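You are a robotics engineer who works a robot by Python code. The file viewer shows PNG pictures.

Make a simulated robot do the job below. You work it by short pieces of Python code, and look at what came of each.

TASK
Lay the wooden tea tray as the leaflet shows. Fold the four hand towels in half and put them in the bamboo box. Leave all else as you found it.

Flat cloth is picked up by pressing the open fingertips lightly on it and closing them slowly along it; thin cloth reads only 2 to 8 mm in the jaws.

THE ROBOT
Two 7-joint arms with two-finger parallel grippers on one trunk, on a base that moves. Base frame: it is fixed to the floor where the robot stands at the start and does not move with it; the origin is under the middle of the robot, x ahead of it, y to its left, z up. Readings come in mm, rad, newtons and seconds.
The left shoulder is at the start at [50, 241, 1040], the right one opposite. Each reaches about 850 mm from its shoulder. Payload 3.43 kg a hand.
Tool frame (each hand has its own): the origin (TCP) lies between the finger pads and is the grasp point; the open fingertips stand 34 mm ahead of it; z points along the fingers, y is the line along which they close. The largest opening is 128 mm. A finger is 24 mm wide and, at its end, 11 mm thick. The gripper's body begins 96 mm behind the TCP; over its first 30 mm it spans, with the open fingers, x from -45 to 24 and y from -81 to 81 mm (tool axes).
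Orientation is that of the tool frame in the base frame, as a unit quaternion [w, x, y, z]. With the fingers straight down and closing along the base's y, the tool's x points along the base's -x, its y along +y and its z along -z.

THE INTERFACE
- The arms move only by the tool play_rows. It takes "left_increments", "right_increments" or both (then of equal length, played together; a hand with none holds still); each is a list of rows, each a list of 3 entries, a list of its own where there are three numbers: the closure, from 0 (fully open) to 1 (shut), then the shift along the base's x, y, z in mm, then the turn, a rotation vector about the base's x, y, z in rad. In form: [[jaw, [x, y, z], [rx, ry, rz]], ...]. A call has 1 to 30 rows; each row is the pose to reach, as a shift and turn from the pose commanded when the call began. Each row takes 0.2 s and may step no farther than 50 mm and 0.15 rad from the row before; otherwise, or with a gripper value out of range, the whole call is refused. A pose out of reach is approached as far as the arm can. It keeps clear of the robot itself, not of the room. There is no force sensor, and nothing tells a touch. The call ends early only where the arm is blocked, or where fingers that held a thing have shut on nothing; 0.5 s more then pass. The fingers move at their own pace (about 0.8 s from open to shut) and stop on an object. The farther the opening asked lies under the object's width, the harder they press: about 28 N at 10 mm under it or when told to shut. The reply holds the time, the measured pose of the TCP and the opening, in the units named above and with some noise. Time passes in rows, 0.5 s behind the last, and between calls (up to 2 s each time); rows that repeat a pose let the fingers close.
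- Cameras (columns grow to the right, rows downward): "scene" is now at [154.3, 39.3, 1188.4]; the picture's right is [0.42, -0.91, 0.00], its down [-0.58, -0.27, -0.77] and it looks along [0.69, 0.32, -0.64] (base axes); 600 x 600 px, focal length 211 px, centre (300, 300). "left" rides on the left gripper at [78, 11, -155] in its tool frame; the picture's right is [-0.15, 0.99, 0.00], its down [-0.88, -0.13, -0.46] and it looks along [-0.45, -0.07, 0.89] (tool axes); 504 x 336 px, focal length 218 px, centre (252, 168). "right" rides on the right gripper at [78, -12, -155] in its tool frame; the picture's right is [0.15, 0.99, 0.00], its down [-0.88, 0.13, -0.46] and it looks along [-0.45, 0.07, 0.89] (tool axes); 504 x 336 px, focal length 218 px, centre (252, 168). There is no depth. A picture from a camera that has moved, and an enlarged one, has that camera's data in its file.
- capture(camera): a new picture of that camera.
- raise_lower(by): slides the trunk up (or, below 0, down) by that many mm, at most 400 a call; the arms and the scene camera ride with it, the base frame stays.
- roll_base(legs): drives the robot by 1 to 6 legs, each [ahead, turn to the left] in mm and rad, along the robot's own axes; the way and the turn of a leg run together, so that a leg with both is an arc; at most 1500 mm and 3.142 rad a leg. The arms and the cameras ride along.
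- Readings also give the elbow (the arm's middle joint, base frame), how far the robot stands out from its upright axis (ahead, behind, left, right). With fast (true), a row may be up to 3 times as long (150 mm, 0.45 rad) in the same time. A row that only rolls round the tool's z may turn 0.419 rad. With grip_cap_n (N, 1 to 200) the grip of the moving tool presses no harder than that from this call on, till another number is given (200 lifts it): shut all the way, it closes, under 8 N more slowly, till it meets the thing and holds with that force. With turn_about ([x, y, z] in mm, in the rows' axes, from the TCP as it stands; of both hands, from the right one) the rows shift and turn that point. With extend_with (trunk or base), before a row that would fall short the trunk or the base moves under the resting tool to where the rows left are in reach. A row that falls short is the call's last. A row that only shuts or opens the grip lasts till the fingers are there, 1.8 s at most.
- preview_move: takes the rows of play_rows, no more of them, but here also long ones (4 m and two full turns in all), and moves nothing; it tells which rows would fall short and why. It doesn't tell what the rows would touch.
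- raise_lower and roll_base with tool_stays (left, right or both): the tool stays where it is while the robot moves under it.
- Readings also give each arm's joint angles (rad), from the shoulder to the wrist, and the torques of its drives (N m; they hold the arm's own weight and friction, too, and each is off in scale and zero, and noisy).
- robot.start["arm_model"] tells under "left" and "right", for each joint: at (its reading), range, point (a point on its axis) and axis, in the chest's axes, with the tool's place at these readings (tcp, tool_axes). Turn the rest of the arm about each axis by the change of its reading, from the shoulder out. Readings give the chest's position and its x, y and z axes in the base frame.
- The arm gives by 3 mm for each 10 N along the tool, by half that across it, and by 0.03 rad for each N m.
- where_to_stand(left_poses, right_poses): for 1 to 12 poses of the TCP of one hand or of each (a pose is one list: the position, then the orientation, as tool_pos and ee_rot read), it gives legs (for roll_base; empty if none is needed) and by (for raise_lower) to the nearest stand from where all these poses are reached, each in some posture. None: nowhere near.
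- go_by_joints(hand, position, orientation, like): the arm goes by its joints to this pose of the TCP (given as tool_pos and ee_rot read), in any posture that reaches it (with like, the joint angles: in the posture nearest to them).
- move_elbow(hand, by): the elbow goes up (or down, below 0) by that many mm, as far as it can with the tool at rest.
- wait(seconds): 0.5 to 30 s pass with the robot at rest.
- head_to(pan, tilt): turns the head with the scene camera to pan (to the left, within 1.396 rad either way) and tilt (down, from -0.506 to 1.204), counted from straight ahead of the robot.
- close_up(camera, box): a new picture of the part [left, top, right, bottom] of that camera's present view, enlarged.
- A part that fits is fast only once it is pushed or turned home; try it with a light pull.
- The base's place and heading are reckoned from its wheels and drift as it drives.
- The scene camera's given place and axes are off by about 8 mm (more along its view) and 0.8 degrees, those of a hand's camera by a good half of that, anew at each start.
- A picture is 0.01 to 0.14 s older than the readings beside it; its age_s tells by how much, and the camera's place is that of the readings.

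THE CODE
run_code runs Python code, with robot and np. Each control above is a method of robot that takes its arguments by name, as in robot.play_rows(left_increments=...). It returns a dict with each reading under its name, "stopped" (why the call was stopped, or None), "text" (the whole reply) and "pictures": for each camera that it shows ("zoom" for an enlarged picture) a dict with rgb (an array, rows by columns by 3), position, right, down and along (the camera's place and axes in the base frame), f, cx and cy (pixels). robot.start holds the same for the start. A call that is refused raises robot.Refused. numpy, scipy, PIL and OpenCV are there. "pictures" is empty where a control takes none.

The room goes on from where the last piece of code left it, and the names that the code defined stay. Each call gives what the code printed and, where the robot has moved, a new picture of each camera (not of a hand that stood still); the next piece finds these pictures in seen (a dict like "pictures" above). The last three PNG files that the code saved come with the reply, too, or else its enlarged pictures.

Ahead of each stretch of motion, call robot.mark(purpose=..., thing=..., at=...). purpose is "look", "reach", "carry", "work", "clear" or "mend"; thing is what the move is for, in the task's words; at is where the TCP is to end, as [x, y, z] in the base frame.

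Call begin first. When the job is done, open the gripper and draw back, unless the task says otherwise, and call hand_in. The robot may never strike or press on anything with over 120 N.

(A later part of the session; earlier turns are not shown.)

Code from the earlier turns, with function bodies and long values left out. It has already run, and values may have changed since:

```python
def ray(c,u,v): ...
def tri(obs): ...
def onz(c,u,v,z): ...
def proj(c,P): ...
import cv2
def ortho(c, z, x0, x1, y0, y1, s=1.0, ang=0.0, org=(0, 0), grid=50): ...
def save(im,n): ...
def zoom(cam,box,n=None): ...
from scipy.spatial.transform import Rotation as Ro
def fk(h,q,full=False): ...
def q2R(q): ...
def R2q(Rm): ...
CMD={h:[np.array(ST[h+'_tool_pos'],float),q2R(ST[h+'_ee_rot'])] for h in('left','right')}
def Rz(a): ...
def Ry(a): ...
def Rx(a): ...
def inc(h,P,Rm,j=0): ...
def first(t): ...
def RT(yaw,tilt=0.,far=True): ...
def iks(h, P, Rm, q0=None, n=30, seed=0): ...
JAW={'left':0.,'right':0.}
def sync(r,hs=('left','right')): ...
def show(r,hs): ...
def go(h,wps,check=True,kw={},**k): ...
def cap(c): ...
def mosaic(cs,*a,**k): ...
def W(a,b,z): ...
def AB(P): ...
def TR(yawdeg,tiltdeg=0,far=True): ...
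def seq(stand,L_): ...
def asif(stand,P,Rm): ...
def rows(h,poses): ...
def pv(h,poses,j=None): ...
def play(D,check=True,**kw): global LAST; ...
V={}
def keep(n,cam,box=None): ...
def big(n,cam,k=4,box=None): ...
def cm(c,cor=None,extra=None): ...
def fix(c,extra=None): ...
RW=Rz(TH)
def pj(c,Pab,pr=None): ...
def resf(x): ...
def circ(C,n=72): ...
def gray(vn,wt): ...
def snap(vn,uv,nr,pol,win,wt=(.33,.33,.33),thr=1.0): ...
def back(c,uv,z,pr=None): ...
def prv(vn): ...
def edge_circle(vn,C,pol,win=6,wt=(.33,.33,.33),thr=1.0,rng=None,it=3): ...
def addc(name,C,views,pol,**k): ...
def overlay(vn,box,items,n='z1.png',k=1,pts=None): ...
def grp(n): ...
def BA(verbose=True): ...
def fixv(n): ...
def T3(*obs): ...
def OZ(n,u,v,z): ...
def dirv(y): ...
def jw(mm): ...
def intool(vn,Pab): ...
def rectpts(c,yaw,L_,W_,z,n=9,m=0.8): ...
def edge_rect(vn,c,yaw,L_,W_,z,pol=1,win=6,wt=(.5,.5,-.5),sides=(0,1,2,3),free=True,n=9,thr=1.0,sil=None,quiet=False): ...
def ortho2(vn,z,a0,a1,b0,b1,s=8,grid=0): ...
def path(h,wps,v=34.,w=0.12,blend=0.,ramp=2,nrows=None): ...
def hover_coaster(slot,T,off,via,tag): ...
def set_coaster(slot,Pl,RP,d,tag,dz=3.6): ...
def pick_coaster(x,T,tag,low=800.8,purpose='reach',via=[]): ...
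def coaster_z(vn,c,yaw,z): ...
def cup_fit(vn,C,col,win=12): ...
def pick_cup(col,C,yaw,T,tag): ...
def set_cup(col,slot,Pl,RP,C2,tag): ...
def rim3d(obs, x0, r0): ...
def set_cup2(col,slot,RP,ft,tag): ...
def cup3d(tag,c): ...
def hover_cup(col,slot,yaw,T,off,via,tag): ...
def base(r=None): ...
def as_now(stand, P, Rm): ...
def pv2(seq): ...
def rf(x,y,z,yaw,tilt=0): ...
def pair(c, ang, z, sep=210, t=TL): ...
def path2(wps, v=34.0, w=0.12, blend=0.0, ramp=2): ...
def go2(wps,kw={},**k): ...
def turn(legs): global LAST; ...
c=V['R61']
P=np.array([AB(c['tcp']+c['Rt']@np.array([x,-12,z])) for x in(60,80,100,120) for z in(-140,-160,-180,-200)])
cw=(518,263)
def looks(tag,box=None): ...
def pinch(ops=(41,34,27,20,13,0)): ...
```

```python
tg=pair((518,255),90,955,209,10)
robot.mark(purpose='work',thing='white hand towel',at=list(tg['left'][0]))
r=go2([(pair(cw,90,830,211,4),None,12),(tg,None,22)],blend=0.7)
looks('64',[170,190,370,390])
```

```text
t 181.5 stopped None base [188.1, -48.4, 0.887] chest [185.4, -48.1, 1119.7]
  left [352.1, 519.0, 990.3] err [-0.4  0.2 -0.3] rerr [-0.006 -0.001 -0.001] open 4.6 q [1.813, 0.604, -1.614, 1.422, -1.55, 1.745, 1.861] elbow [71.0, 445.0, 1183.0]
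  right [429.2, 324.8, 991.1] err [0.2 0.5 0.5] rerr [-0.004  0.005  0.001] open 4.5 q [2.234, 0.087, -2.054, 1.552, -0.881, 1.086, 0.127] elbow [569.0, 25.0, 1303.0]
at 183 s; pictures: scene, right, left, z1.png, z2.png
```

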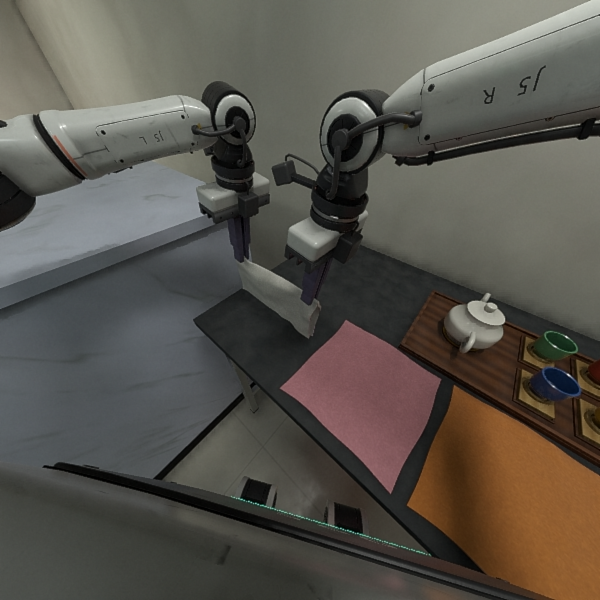

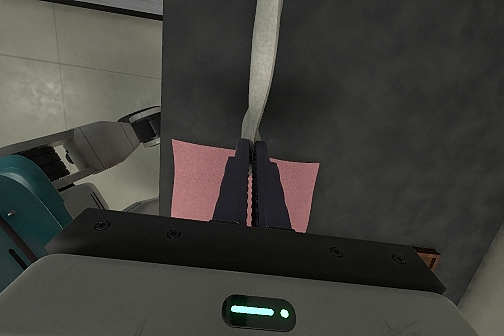

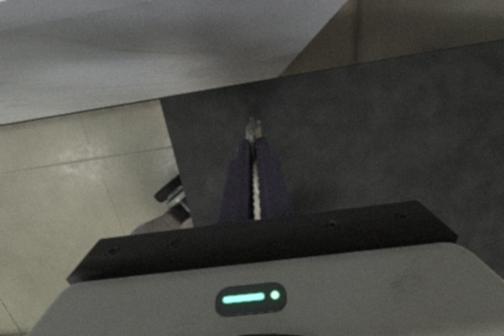

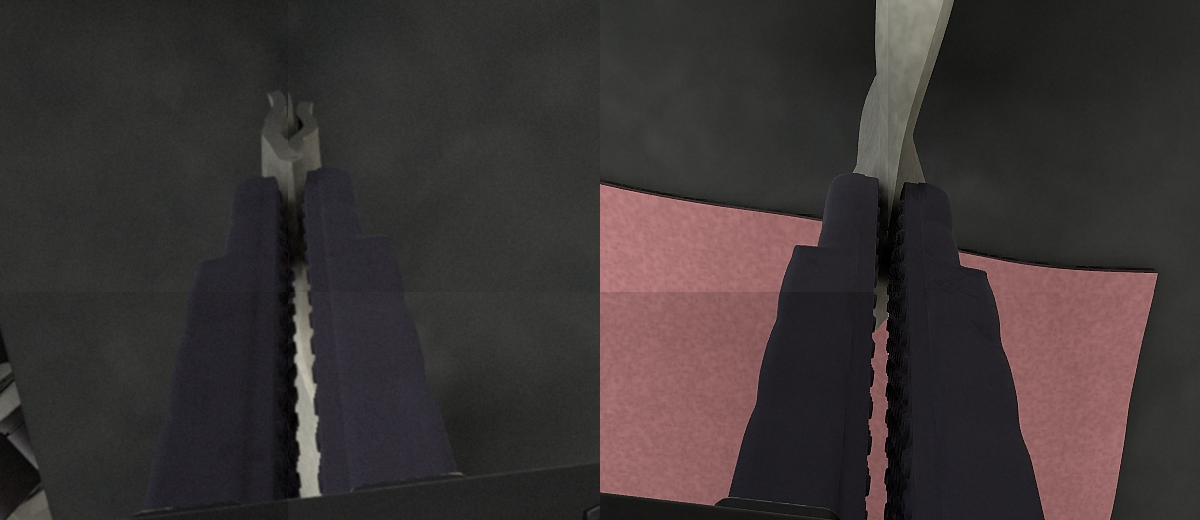

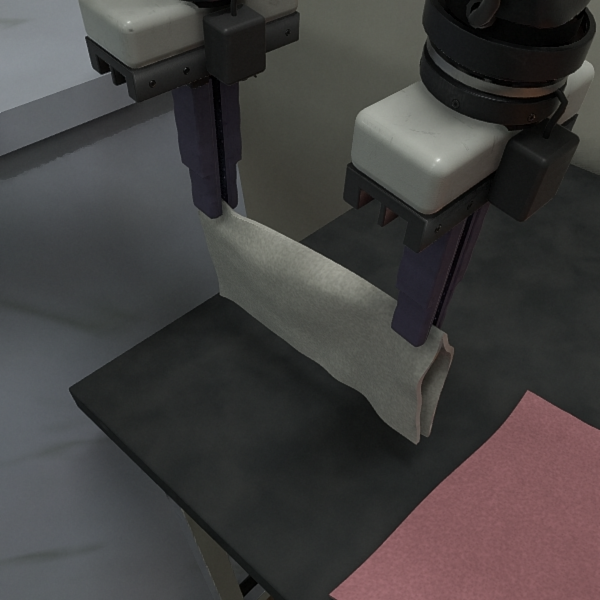

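```python
def onplane(vn,u,v,c,ang):
    p,d=ray(fixv(vn),u,v);p=AB(p);d=AB(d);n=np.r_[dirv(ang+90),0];t=((np.r_[c,0]-p)@n)/(d@n);return (p+d*t).round(1)
print('hem',onplane('s64',417,443,(512,0),90),onplane('s64',430,435,(524,0),90),onplane('s64',221,295,(512,0),90),'crease',onplane('s64',443,331,(518,0),90),onplane('s64',320,262,(518,0),90))
robot.mark(purpose='carry',thing='white hand towel',at=list(pair((612,-740),-2,985)['left'][0]))
r=go2([(pair((515,240),90,987,208,13),None,18)])
b=base();XS=np.array([158,-425,-56.])
l1,t1=-130,-0.5;ch=l1*np.sin(t1/2)/(t1/2);p1=b[:2]+ch*dirv(b[2]+np.degrees(t1/2));h1=b[2]+np.degrees(t1)
d=XS[:2]-p1;cd=np.degrees(np.arctan2(d[1],d[0]));h2=2*cd-XS[2];t3=np.radians(XS[2]-h2);l3=np.linalg.norm(d)*(t3/2)/np.sin(t3/2)
legs=[[l1,t1],[0,np.radians(h2-h1)],[l3,t3]];print(p1,h1,h2,legs)
r=turn(legs)
big('S65','scene',box=[150,150,600,450]);big('L65','left');big('R65','right')
save(V['S65']['rgb'][700:1700,700:1900],'z1.png')
```

```text
hem [512.  138.9 839. ] [524.  135.5 840.2] [512.  376.9 849.9] crease [518.  130.5 966.5] [518.  241.9 961.4]
t 184.0 stopped None base [188.1, -48.4, 0.887] chest [185.4, -48.2, 1119.7]
  left [356.0, 501.3, 1023.1] err [-0.  -0.3  0.3] rerr [-0.004  0.003  0.004] open 4.6 q [1.874, 0.564, -1.6, 1.452, -1.543, 1.819, 1.925] elbow [81.0, 439.0, 1201.0]
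  right [431.9, 308.5, 1023.1] err [-0.3  0.4  0.3] rerr [-0.005 -0.001 -0.001] open 4.5 q [2.302, 0.173, -2.019, 1.637, -0.874, 1.087, 0.143] elbow [580.0, -3.0, 1319.0]
[  33.04116122 -147.25444568] 0.6875493541569888 -75.55365695813595 [[-130, -0.5], [0, np.float64(-1.3306600758417957)], [np.float64(306.04387165946736), np.float64(0.34127569472497127)]]
t 191.2 base [ 136.  -430.6  -59.5] out [590.0, 280.0, 460.0, 340.0] open 4.6 4.6 [array([ 632., -498., 1200.]), array([  43., -816., 1319.])]
at 193 s; pictures: scene, right, left, z1.png
```

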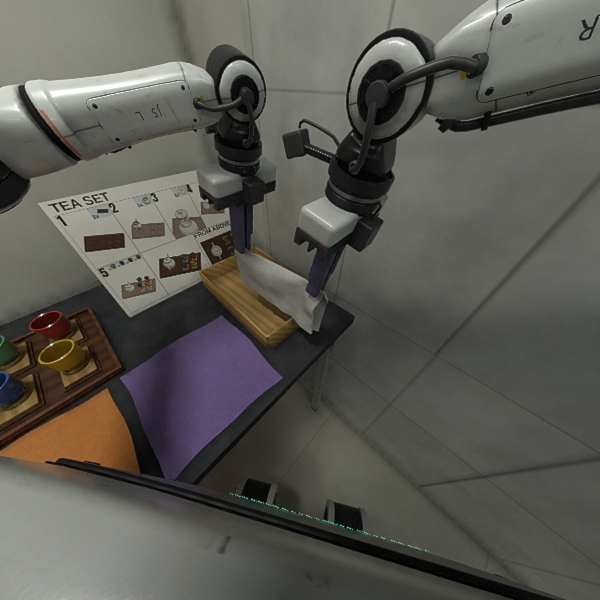

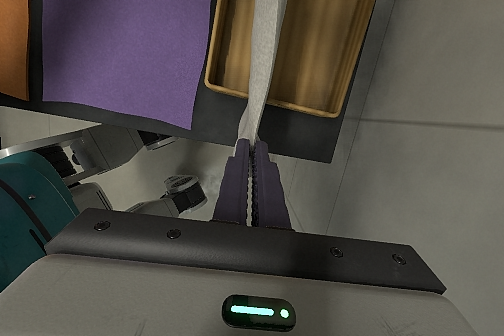

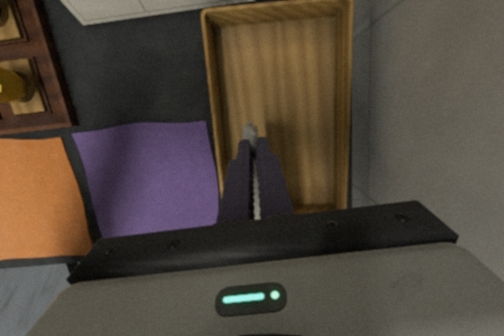

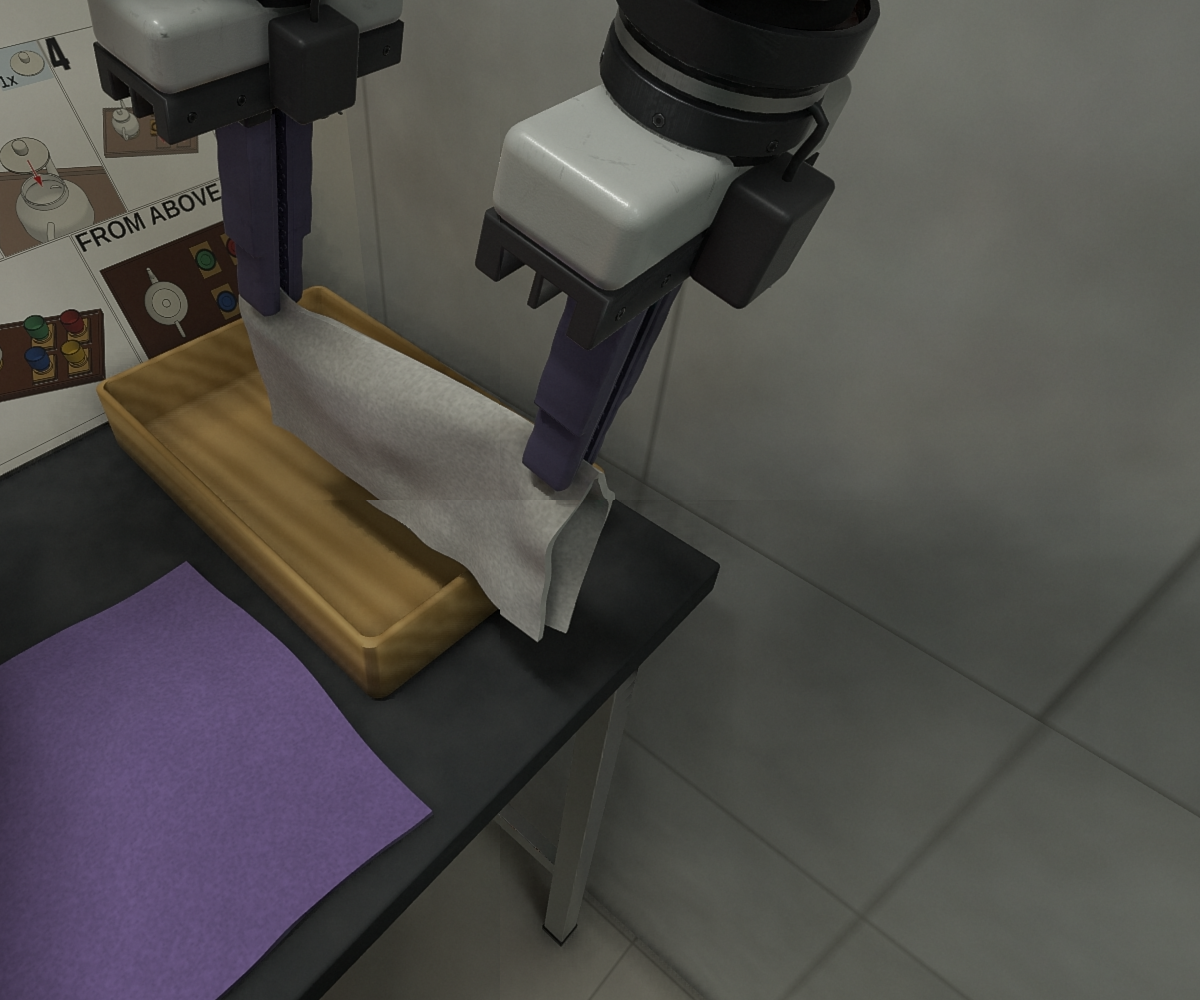

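```python
save(np.hstack([ortho2(v,857,430,820,-990,-660,1.6,50) for v in('L65','R65')]),'z1.png')
save(np.hstack([ortho2(v,803.3,340,700,-1000,-400,1.0,50) for v in('L65','R65')]),'z2.png')
print('wall',[OZ('S65',*uv,0) for uv in[(1337,1640),(1400,1695)]],[OZ('S65',u*4,v*4,0) for u,v in[(418,487),(500,565)]])
```

```text
wall [array([ 324.5, -973.8,    0. ]), array([ 223. , -975.2,   -0. ])] [array([-142.3, -967.2,    0. ]), array([-457.8, -955.3,    0. ])]
at 193 s; pictures: z1.png, z2.png
```

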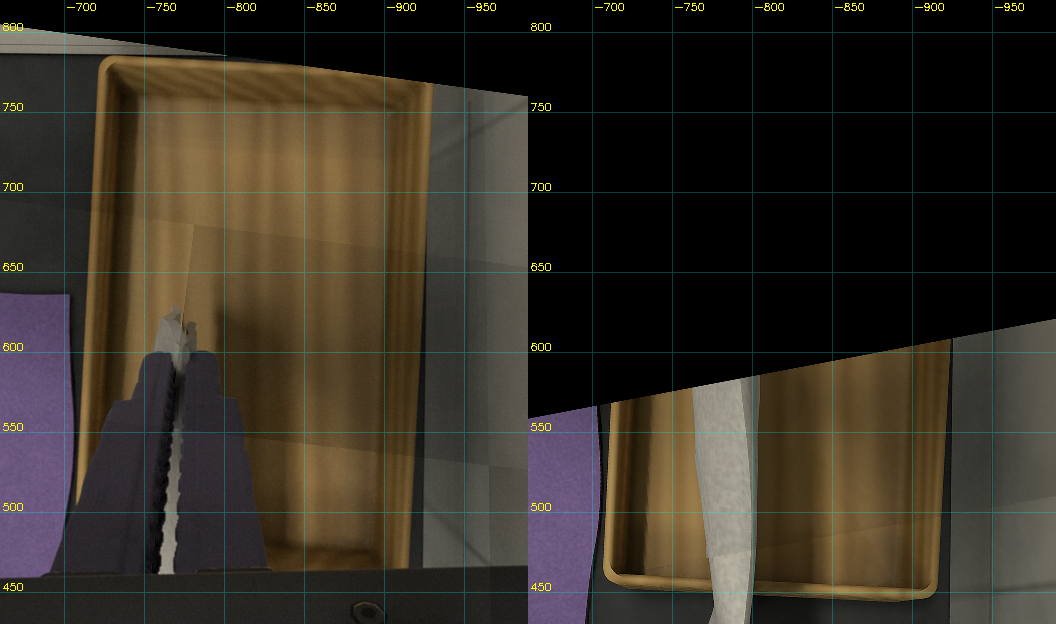

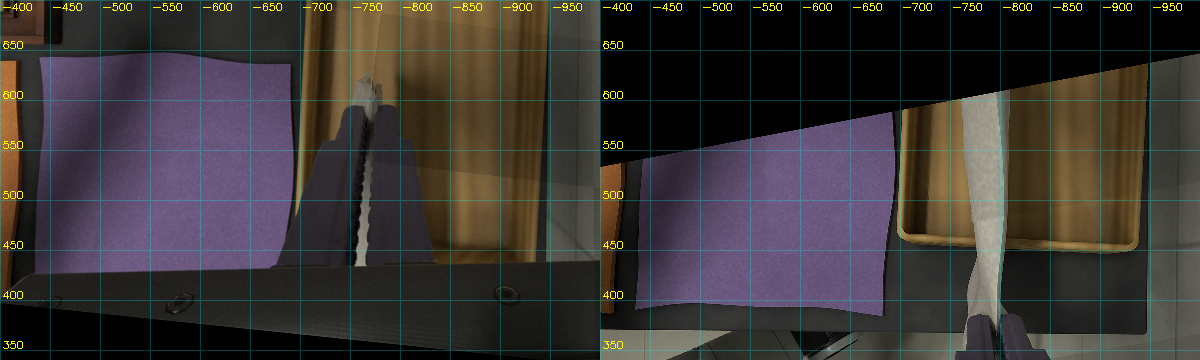

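```python
BOX=np.array([616,-818.5,-2.7])
def inbox(u,v,z,t=16,lean=0,sep=208):
    c=BOX[:2]+u*dirv(BOX[2])+v*dirv(BOX[2]+90);p=pair(c,BOX[2],z,sep,t)
    if lean:
        ax=RW@np.r_[dirv(BOX[2]),0];Rl=Ro.from_rotvec(-ax*np.radians(lean)).as_matrix()
        for h in p:
            tip=p[h][0]+34*p[h][1][:,2];Rn=Rl@p[h][1];p[h]=(tip-34*Rn[:,2],Rn)
    return p
def lay_wps(zf,v0=76):
    return [(inbox(-8,v0-4,985),None,30),(inbox(-8,v0,zf+128),None,20),(inbox(-8,v0-8,zf+110),None,12),(inbox(-8,v0-36,zf+92),None,14),(inbox(-8,v0-100,zf+33,lean=3),None,16),(inbox(-8,v0-122,zf+14,lean=4),None,10)]
D=path2(lay_wps(806.5),blend=0.6)
print(len(D['left']),AB(D['left'][-1][0]),AB(D['left'][-1][0]-130*D['left'][-1][1][:,2]),AB(D['right'][-1][0]))
print(robot.preview_move(**{h+'_increments':rows(h,D[h][:30]) for h in D})['text'])
```

```text
21 [ 700.47266024 -866.25237462  856.41093204] [ 665.09021219 -855.85704354  981.07054643] [ 492.70356624 -856.45423287  856.41093204]
every row is in reach
at 193 s; pictures: scene
```

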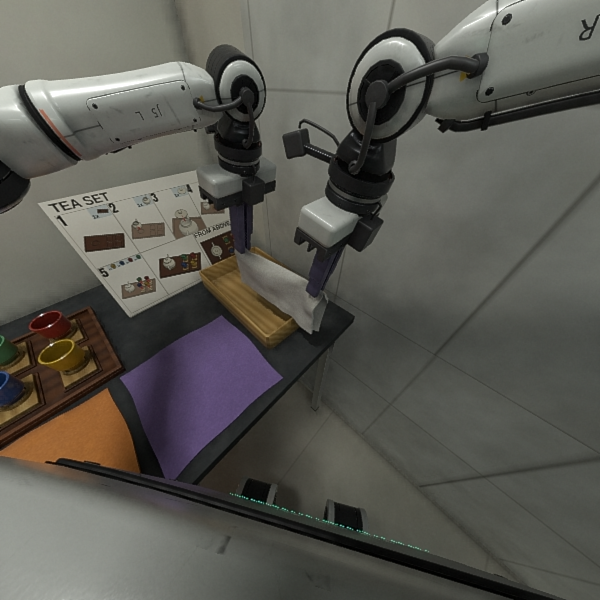

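```python
wp=lay_wps(806.5)
robot.mark(purpose='carry',thing='white hand towel',at=list(wp[-1][0]['left'][0]))
r=go2(wp[:4],blend=0.6)
print([AB(r[h+'_elbow']).round() for h in('left','right')])
looks('66',[185,215,345,375])
```

```text
t 196.4 stopped None base [284.7, -351.2, -0.663] chest [285.3, -349.9, 1120.5]
  left [942.2, -470.7, 934.9] err [ 0.1 -0.5  0.4] rerr [-0.006 -0.     0.004] open 4.6 q [1.71, 0.668, -1.669, 1.311, -1.738, 1.6, 1.627] elbow [781.0, -207.0, 1154.0]
  right [745.4, -537.1, 934.3] err [ 0.2  0.1 -0.2] rerr [-0.001  0.003  0.005] open 4.6 q [2.072, -0.154, -2.1, 1.302, -0.946, 0.929, 0.218] elbow [430.0, -687.0, 1258.0]
[array([ 651., -479., 1154.]), array([ 148., -797., 1258.])]
at 196 s; pictures: scene, right, left, z1.png, z2.png
```

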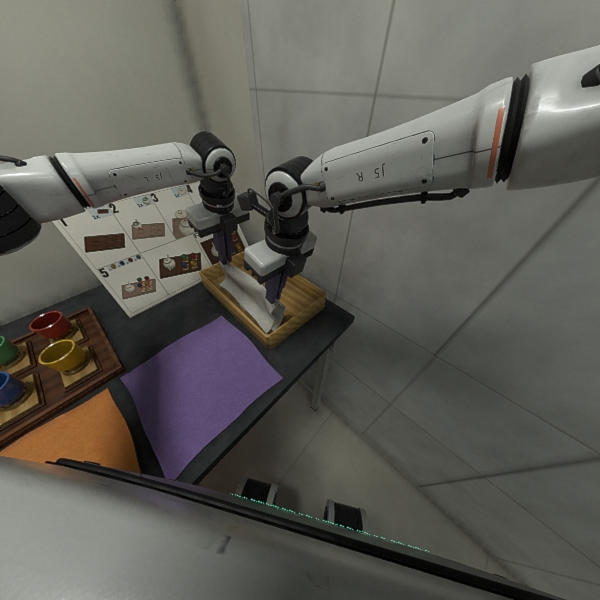

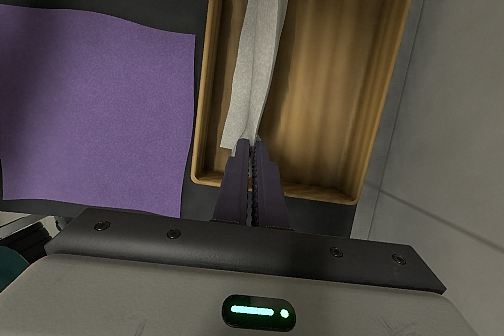

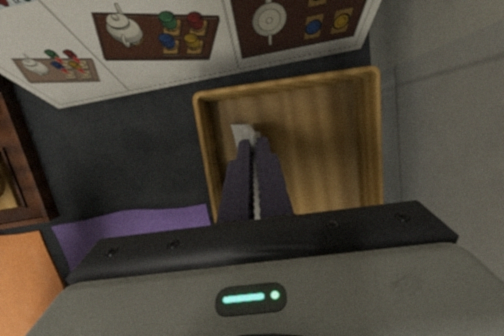

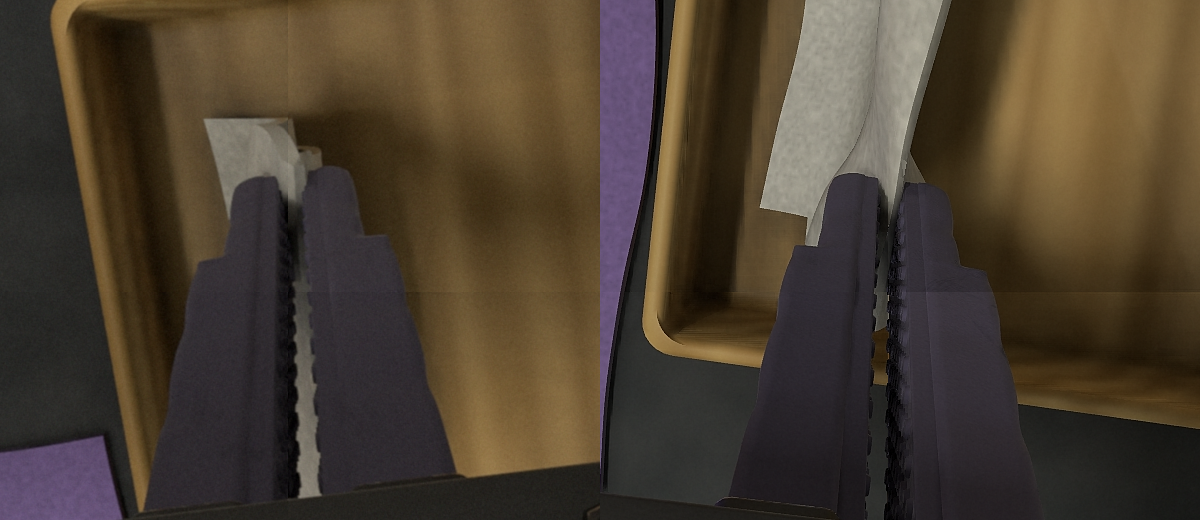

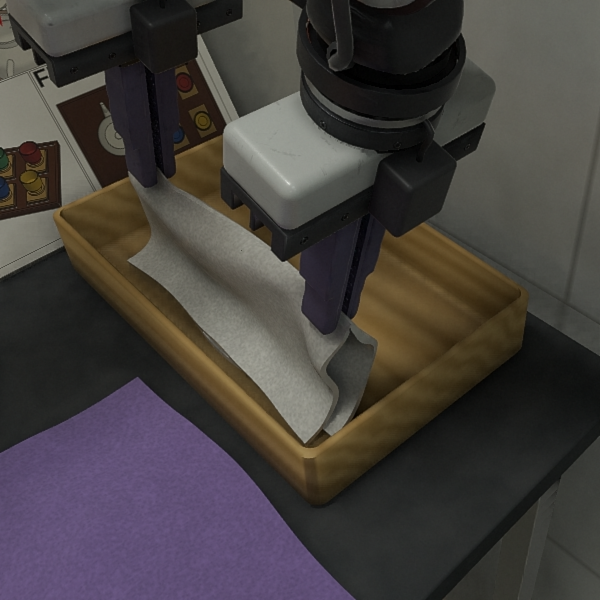

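```python
r=go2(wp[4:],blend=0.6)
print([AB(r[h+'_elbow']).round() for h in('left','right')])
looks('67',[185,215,345,375])
```

```text
t 199.1 stopped None base [284.7, -351.2, -0.663] chest [284.9, -349.8, 1119.6]
  left [969.4, -549.7, 858.6] err [ 0.3 -0.2  2.2] rerr [-0.001 -0.003  0.003] open 4.8 q [1.553, 0.407, -1.674, 0.916, -1.796, 1.389, 1.553] elbow [768.0, -288.0, 1112.0]
  right [772.2, -615.9, 856.9] err [0.  0.6 0.5] rerr [ 0.001 -0.     0.002] open 4.6 q [1.864, -0.119, -2.185, 1.154, -1.101, 0.871, 0.106] elbow [442.0, -712.0, 1197.0]
[array([ 609., -549., 1112.]), array([ 150., -824., 1197.])]
at 199 s; pictures: scene, right, left, z1.png, z2.png
```

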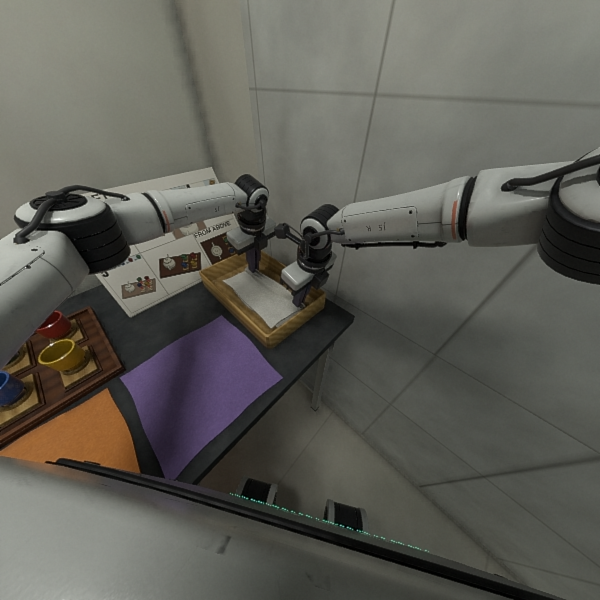

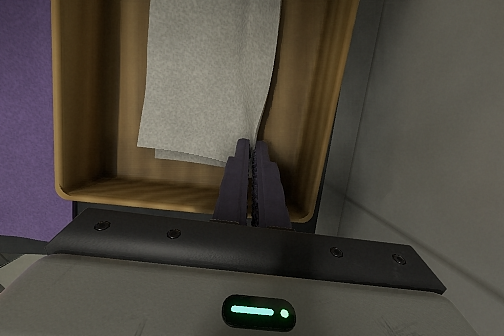

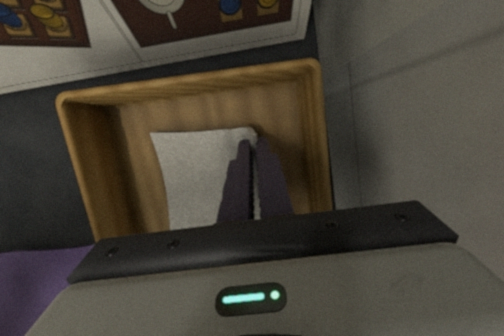

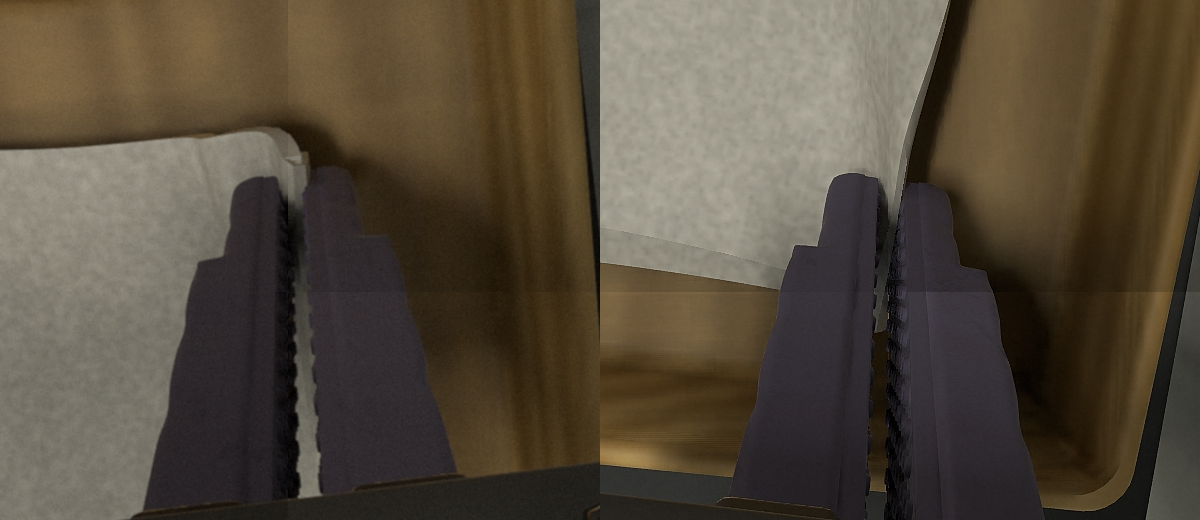

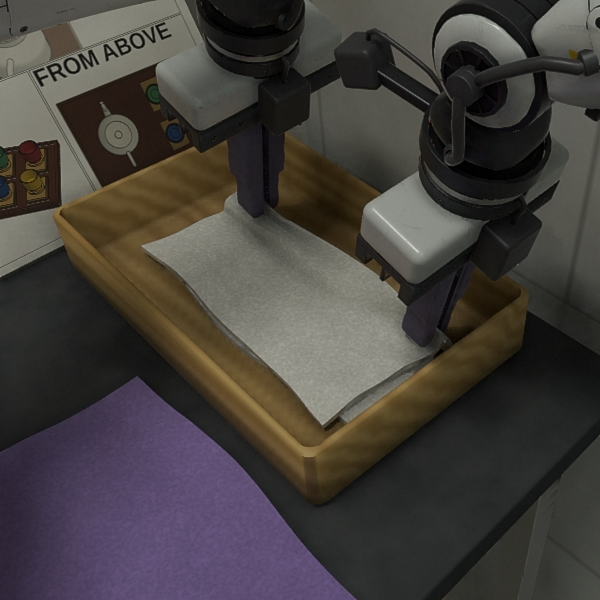

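```python
def release(zf,v=-46,name=''):
    robot.mark(purpose='clear',thing=name,at=list(inbox(-8,v,900)['left'][0]))
    p=inbox(-8,v,zf+20,lean=4)
    D={h:[(p[h][0],p[h][1],JAW[h]),(p[h][0],p[h][1],jw(22))] for h in p}
    return play(D)
release(806.5,name='white hand towel')
b=base();SP=(b[0],b[1],32);cp=(518,-11)
pw=pair(cp,90,950,212,8);pn={h:as_now(SP,*pw[h]) for h in pw}
r=go2([(inbox(-8,-48,880,lean=4),jw(24),20),(pn,jw(48))],v=40,blend=0.7)
big('L68','left');big('R68','right');save(keep('s68','scene',[185,215,345,375])['rgb'],'z2.png')
save(np.hstack([ortho2(v,815,430,820,-960,-680,1.8,50) for v in('L68','R68','s68')])[:, :1200],'z1.png')
```

```text
t 200.0 stopped None base [284.7, -351.2, -0.663] chest [285.3, -349.9, 1119.5]
  left [969.0, -549.8, 862.6] err [-0.1 -0.3  0.2] rerr [-0.001 -0.003  0.003] open 21.7 q [1.56, 0.408, -1.672, 0.922, -1.794, 1.398, 1.553] elbow [767.9, -288.0, 1115.0]
  right [772.0, -616.8, 862.6] err [-0.2 -0.3  0.2] rerr [ 0.001 -0.    -0.001] open 21.6 q [1.874, -0.112, -2.178, 1.159, -1.096, 0.881, 0.105] elbow [441.0, -712.0, 1200.0]
t 202.3 stopped None base [284.7, -351.2, -0.663] chest [285.2, -349.9, 1119.5]
  left [905.5, -531.0, 985.9] err [0.3 0.5 0.6] rerr [ 0.    -0.005  0.001] open 48.3 q [1.775, 0.48, -1.606, 1.091, -1.581, 1.71, 1.611] elbow [770.0, -262.9, 1176.0]
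  right [705.6, -603.6, 985.9] err [-0.4  0.4  0.6] rerr [ 0.002 -0.002  0.003] open 48.4 q [2.114, 0.007, -2.018, 1.302, -0.925, 1.21, 0.08] elbow [399.0, -724.0, 1272.0]
at 202 s; pictures: scene, right, left, z2.png, z1.png
```

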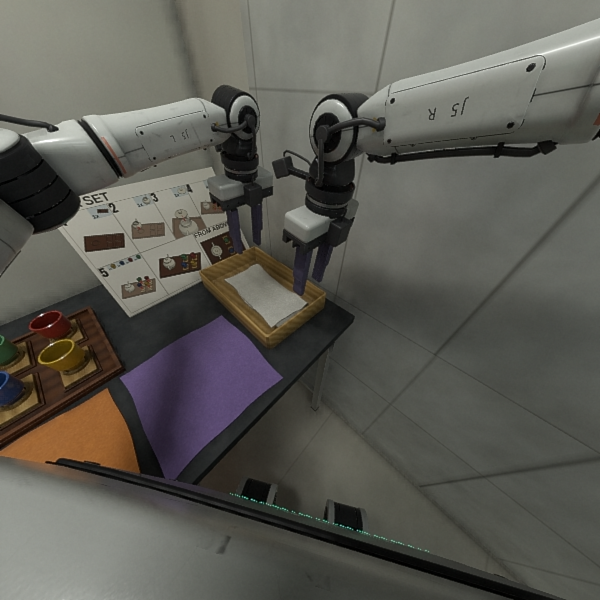

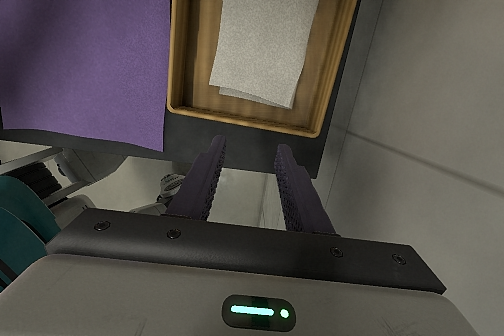

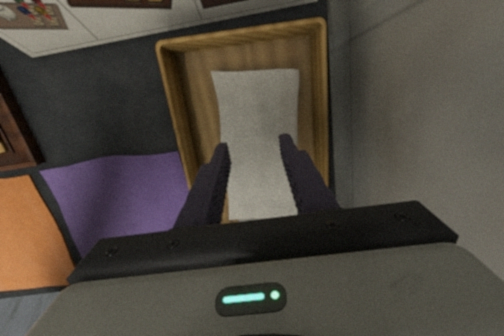

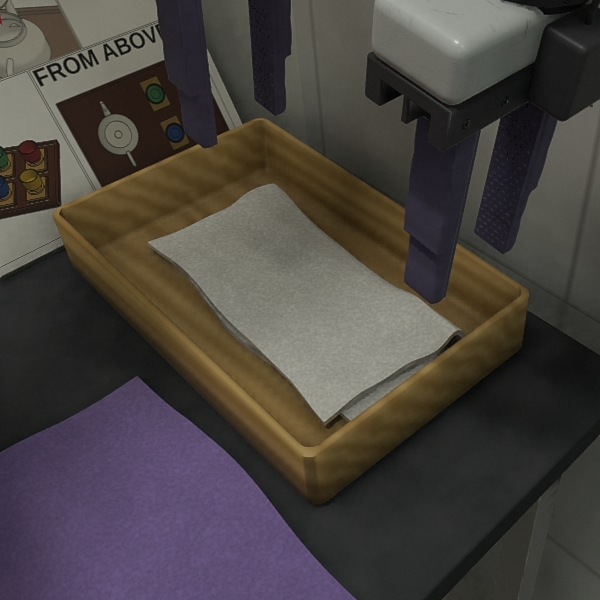

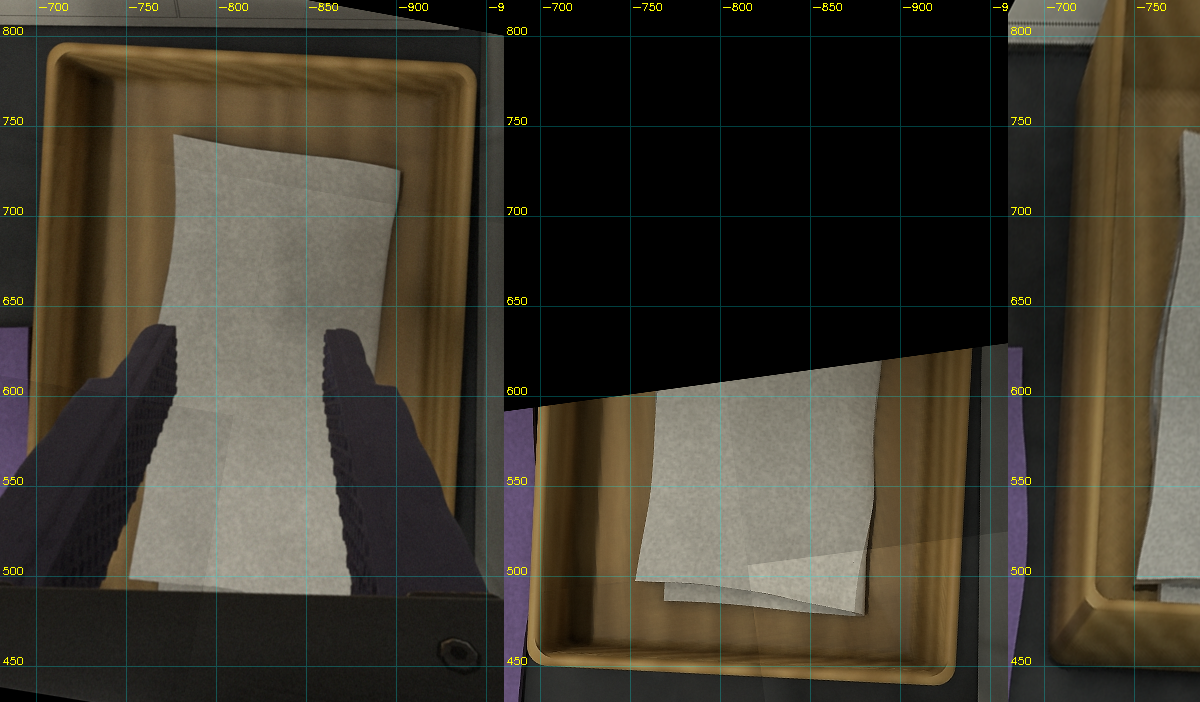

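```python
robot.mark(purpose='reach',thing='pink hand towel',at=list(pair(cp,90,802)['left'][0]))
r=turn([[0,np.radians(32-base()[2])]])
big('S69','scene',box=[150,150,450,450]);big('L69','left');big('R69','right')
def corners(vn,guess,z=803.3,s=4,hw=22):
    out=[]
    for g in guess:
        im=ortho2(vn,z,g[0]-hw,g[0]+hw,g[1]-hw,g[1]+hw,s);out.append(im)
    return out
def towel_corners(views,c,col,z=803.3,h=150):
    res={}
    for vn in views:
        im=ortho2(vn,z,c[0]-h,c[0]+h,c[1]-h,c[1]+h,3).astype(int);R_,G_,B_=im[...,0],im[...,1],im[...,2]
        m={'pink':(R_>G_*1.22)&(B_>G_*0.85)&(R_>B_*1.15)&(R_>85),'orange':(R_>B_*1.9)&(R_>G_*1.25)&(R_>95),'purple':(B_>G_*1.3)&(R_>G_*1.08)&(B_>R_*1.1)&(B_>75)}[col]
        m=cv2.morphologyEx(m.astype('u1'),cv2.MORPH_OPEN,np.ones((3,3),'u1'))
        ii,jj=np.nonzero(m);A=c[0]+h-(ii+.5)/3;B=c[1]+h-(jj+.5)/3
        out=[]
        for sa,sb in((1,1),(1,-1),(-1,1),(-1,-1)):
            k=np.argmax(sa*A+sb*B);out.append((round(A[k],1),round(B[k],1)))
        print(vn,'FL FR NL NR',np.array(out).tolist());res[vn]=np.array(out)
    return res
tc=towel_corners(('S69','L69','R69'),(518,-12),'pink',h=140)
save(np.hstack([ortho2(v,803.3,360,690,-170,140,1.25,50) for v in('S69','L69','R69')]),'z1.png')
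```

```text
t 206.5 base [ 133.9 -429.4   34.6] out [660.0, 280.0, 430.0, 300.0] open 48.3 48.4 [array([ 201.,   58., 1176.]), array([ 528., -435., 1272.])]
S69 FL FR NL NR [[640.5, 111.5], [638.2, -136.8], [389.8, 118.5], [385.8, -130.5]]
L69 FL FR NL NR [[641.8, 111.8], [644.2, -50.2], [389.8, 118.5], [416.2, -61.8]]
R69 FL FR NL NR [[643.5, 102.5], [638.8, -137.2], [397.8, 52.2], [387.2, -130.8]]
at 206 s; pictures: scene, right, left, z1.png
```

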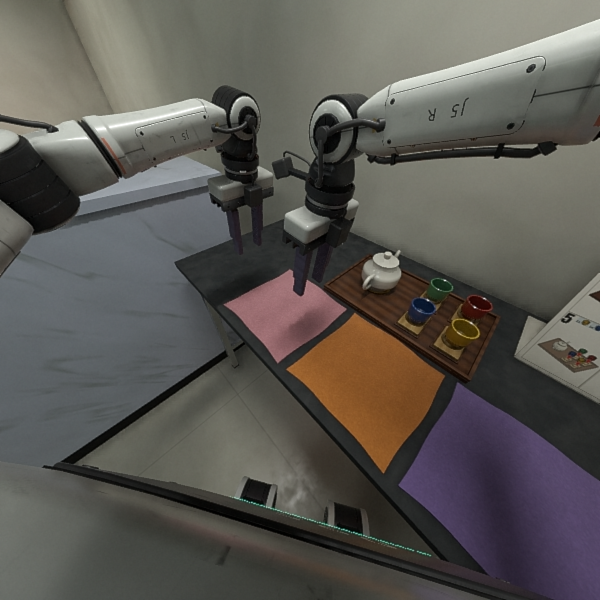

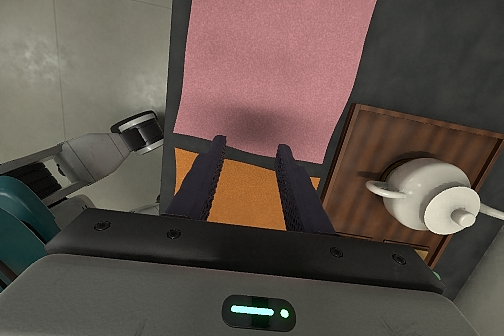

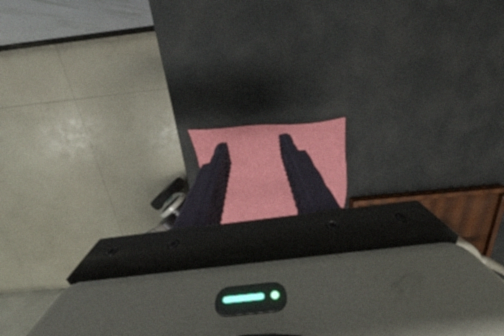

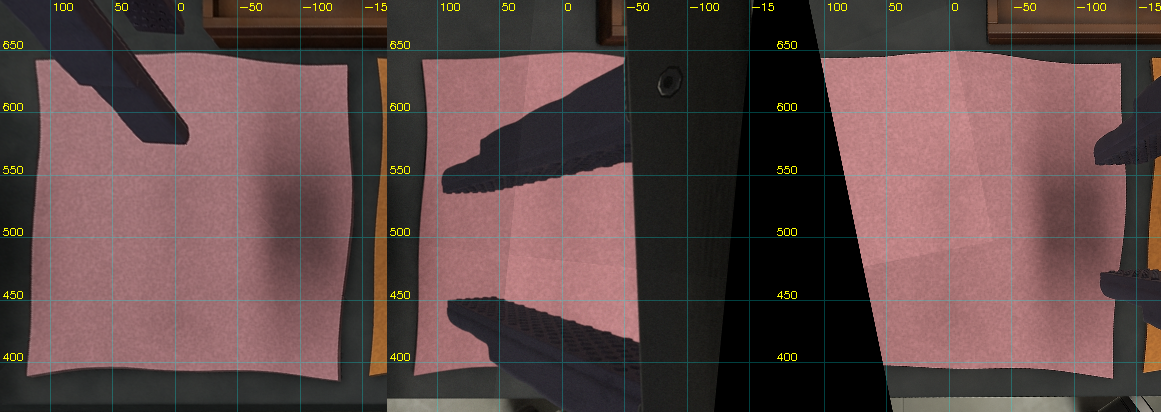

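```python
def take(name,c,ang,end,tag,box):
    robot.mark(purpose='reach',thing=name,at=list(pair(c,ang,802.3,212,4)['left'][0]))
    r=go2([(pair(c,ang,835,212,4),jw(48)),(pair(c,ang,802.3,212,4),jw(48),11)],v=34,blend=0.7)
    e=[r[h+'_tool_pos'][2]-CMD[h][0][2] for h in('left','right')];assert min(e)>0.5 and max(e)<4,e
    robot.mark(purpose='work',thing=name,at=list(end['left'][0]))
    r=pinch();assert min(r['left_opening'],r['right_opening'])>2
    r=go2([(pair(c,ang,830,211,4),None,12),(pair(c,ang,935,209,9),None,22),(end,None,26)],blend=0.9)
    looks(tag,box);return r
r=take('pink hand towel',(514.6,-11.5),88.6,pair((470,-105),102,987,208,13),'70',[190,200,390,400])
```

```text
t 209.1 stopped None base [281.9, -350.5, 0.977] chest [285.1, -350.3, 1119.0]
  left [448.3, 274.9, 838.7] err [ 0.8 -0.2  1.6] rerr [-0.001  0.002  0.002] open 48.3 q [1.522, 0.428, -1.641, 1.014, -1.632, 1.471, 1.543] elbow [186.0, 129.0, 1103.0]
  right [520.6, 76.0, 838.7] err [ 0.3 -0.   1.6] rerr [ 0.006 -0.001 -0.004] open 47.5 q [1.902, -0.063, -2.201, 1.325, -1.049, 0.998, 0.204] elbow [650.0, -180.0, 1208.0]
t 212.5 stopped None base [281.9, -350.5, 0.977] chest [285.1, -350.5, 1119.0]
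  left [448.4, 274.4, 838.5] err [ 0.9 -0.7  1.4] rerr [-0.001  0.002 -0.001] open 4.6 q [1.52, 0.428, -1.639, 1.016, -1.632, 1.471, 1.541] elbow [185.0, 129.0, 1103.0]
  right [520.3, 75.7, 838.7] err [ 0.  -0.3  1.6] rerr [ 0.005  0.    -0.001] open 4.5 q [1.901, -0.061, -2.199, 1.325, -1.049, 1.002, 0.201] elbow [650.0, -180.0, 1208.0]
t 216.0 stopped None base [281.9, -350.5, 0.977] chest [285.2, -349.8, 1119.5]
  left [422.9, 154.1, 1022.9] err [ 0.3 -0.7  0.1] rerr [ 0.    -0.002  0.   ] open 4.3 q [1.969, 0.497, -1.7, 1.567, -1.405, 1.775, 2.215] elbow [153.0, 116.0, 1226.0]
  right [537.8, -18.9, 1022.8] err [ 0.4 -0.2 -0. ] rerr [-0.003 -0.003  0.001] open 4.3 q [2.283, 0.393, -1.976, 1.815, -0.96, 1.133, 0.037] elbow [725.0, -313.0, 1305.0]
at 217 s; pictures: scene, right, left, z1.png, z2.png
```

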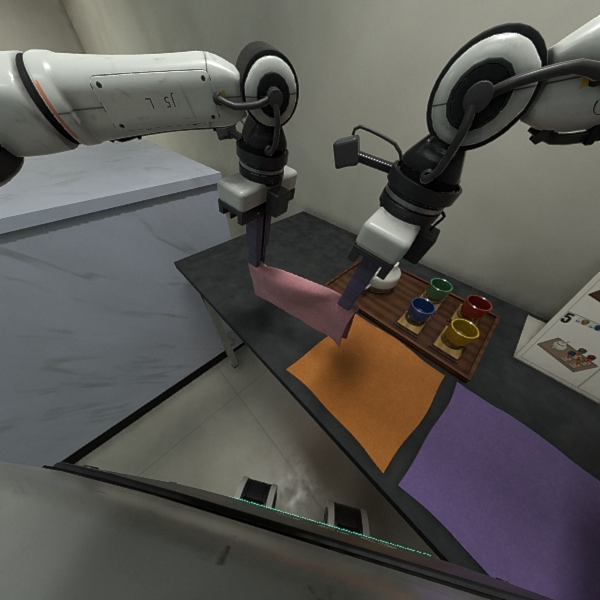

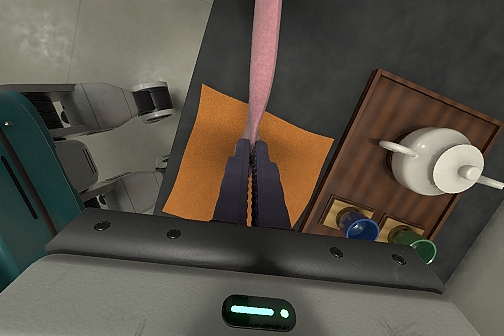

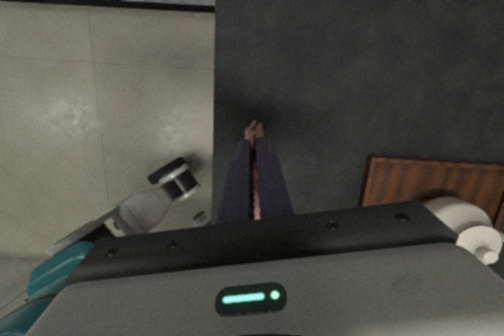

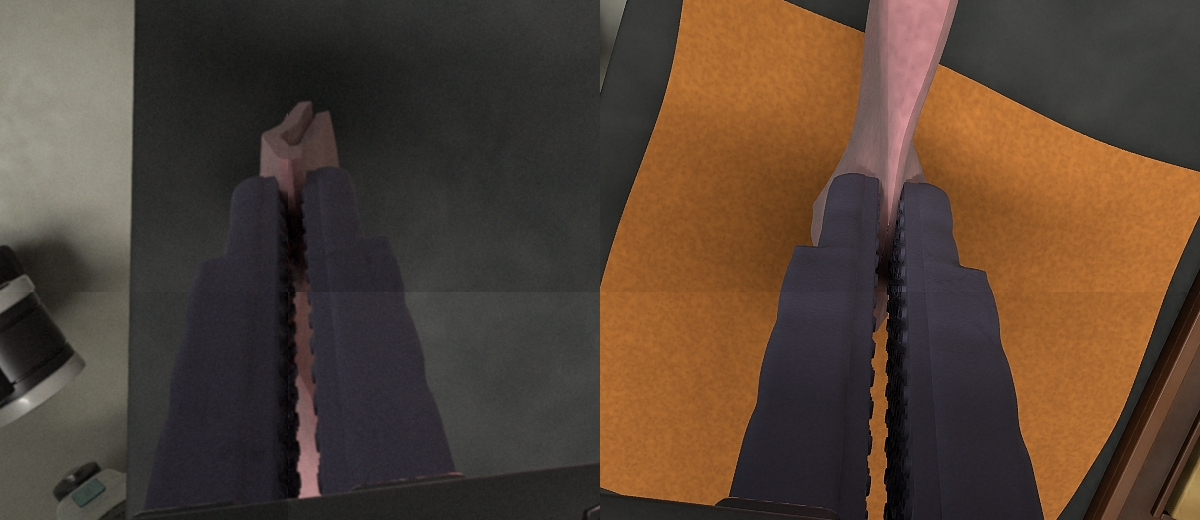

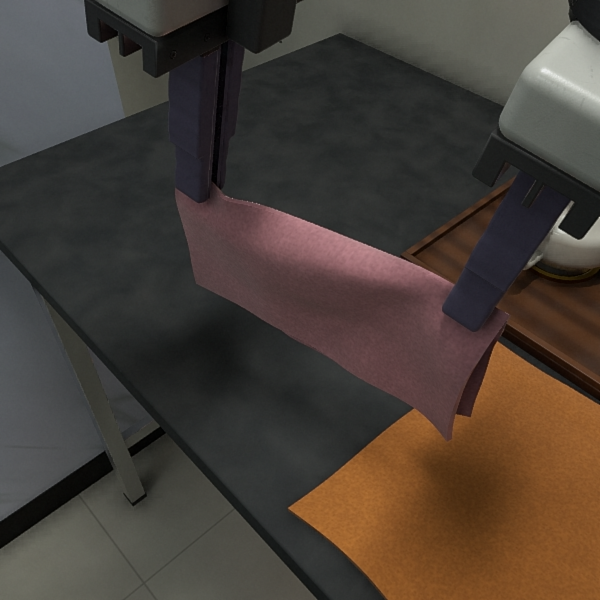

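```python
robot.mark(purpose='carry',thing='pink hand towel',at=list(inbox(-8,-46,832)['left'][0]))
r=turn([[0,np.radians(-56.5-base()[2])]])
big('L71','left');big('R71','right')
save(np.hstack([ortho2(v,857,430,820,-990,-660,1.6,50) for v in('L71','R71')]),'z1.png')
```

```text
t 221.2 base [ 135.6 -431.   -58.3] out [560.0, 280.0, 440.0, 410.0] open 4.5 4.3 [array([ 617., -499., 1226.]), array([ -10., -846., 1305.])]
at 222 s; pictures: scene, right, left, z1.png
```

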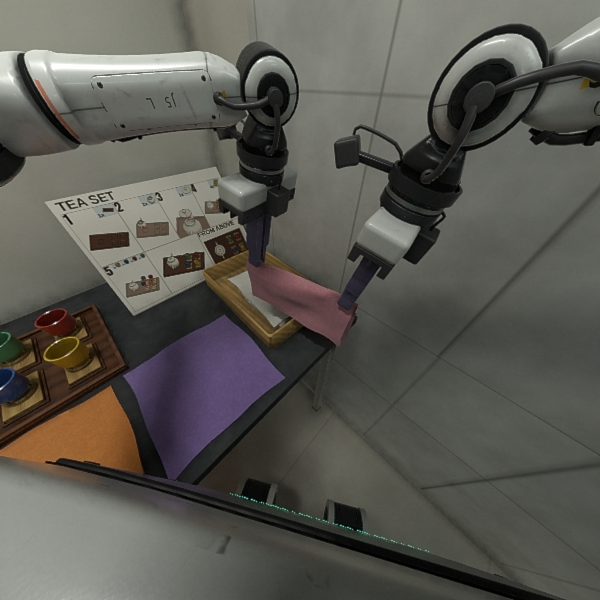

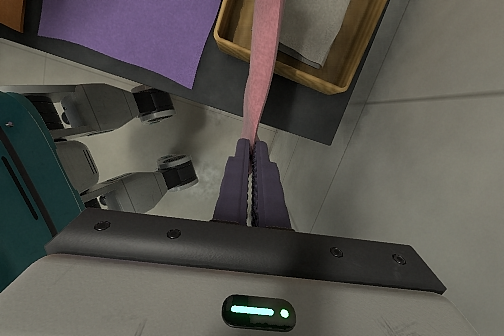

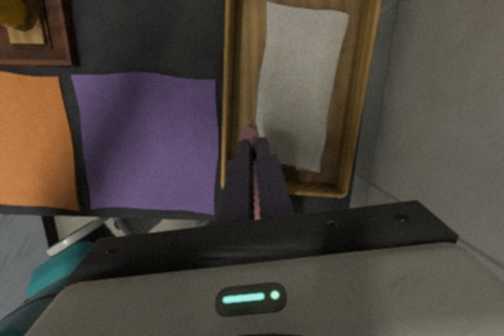

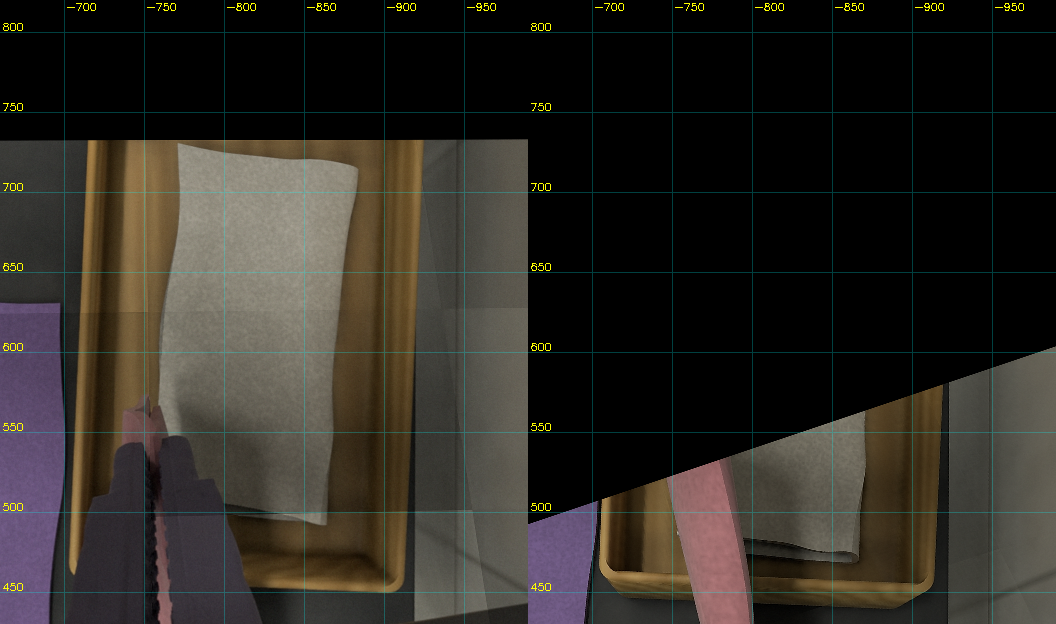

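```python
BOX=np.array([618,-815.3,-2.5])
def lay_wps(zf):
    return [(inbox(-8,62,985),None,30),(inbox(-8,66,zf+130),None,20),(inbox(-8,61,zf+114),None,12),(inbox(-8,34,zf+95),None,14),(inbox(-8,-26,zf+35,lean=3),None,16),(inbox(-8,-46,zf+16,lean=4),None,10)]
zf=817.5
r=go2(lay_wps(zf),blend=0.6)
print([AB(r[h+'_elbow']).round() for h in('left','right')])
looks('72',[188,215,348,375])
```

```text
t 226.6 stopped None base [284.1, -351.4, -0.643] chest [285.2, -349.8, 1119.7]
  left [969.4, -545.1, 869.6] err [-0.4  0.3  0.2] rerr [ 0.001 -0.002 -0.004] open 4.6 q [1.614, 0.377, -1.775, 0.902, -1.702, 1.363, 1.538] elbow [764.0, -287.0, 1129.0]
  right [772.8, -613.1, 869.2] err [-0.3  0.  -0.2] rerr [0.002 0.002 0.   ] open 4.3 q [1.883, -0.082, -2.159, 1.185, -1.117, 0.897, 0.126] elbow [443.0, -716.0, 1204.0]
[array([ 606., -547., 1129.]), array([ 150., -829., 1204.])]
at 227 s; pictures: scene, right, left, z1.png, z2.png
```

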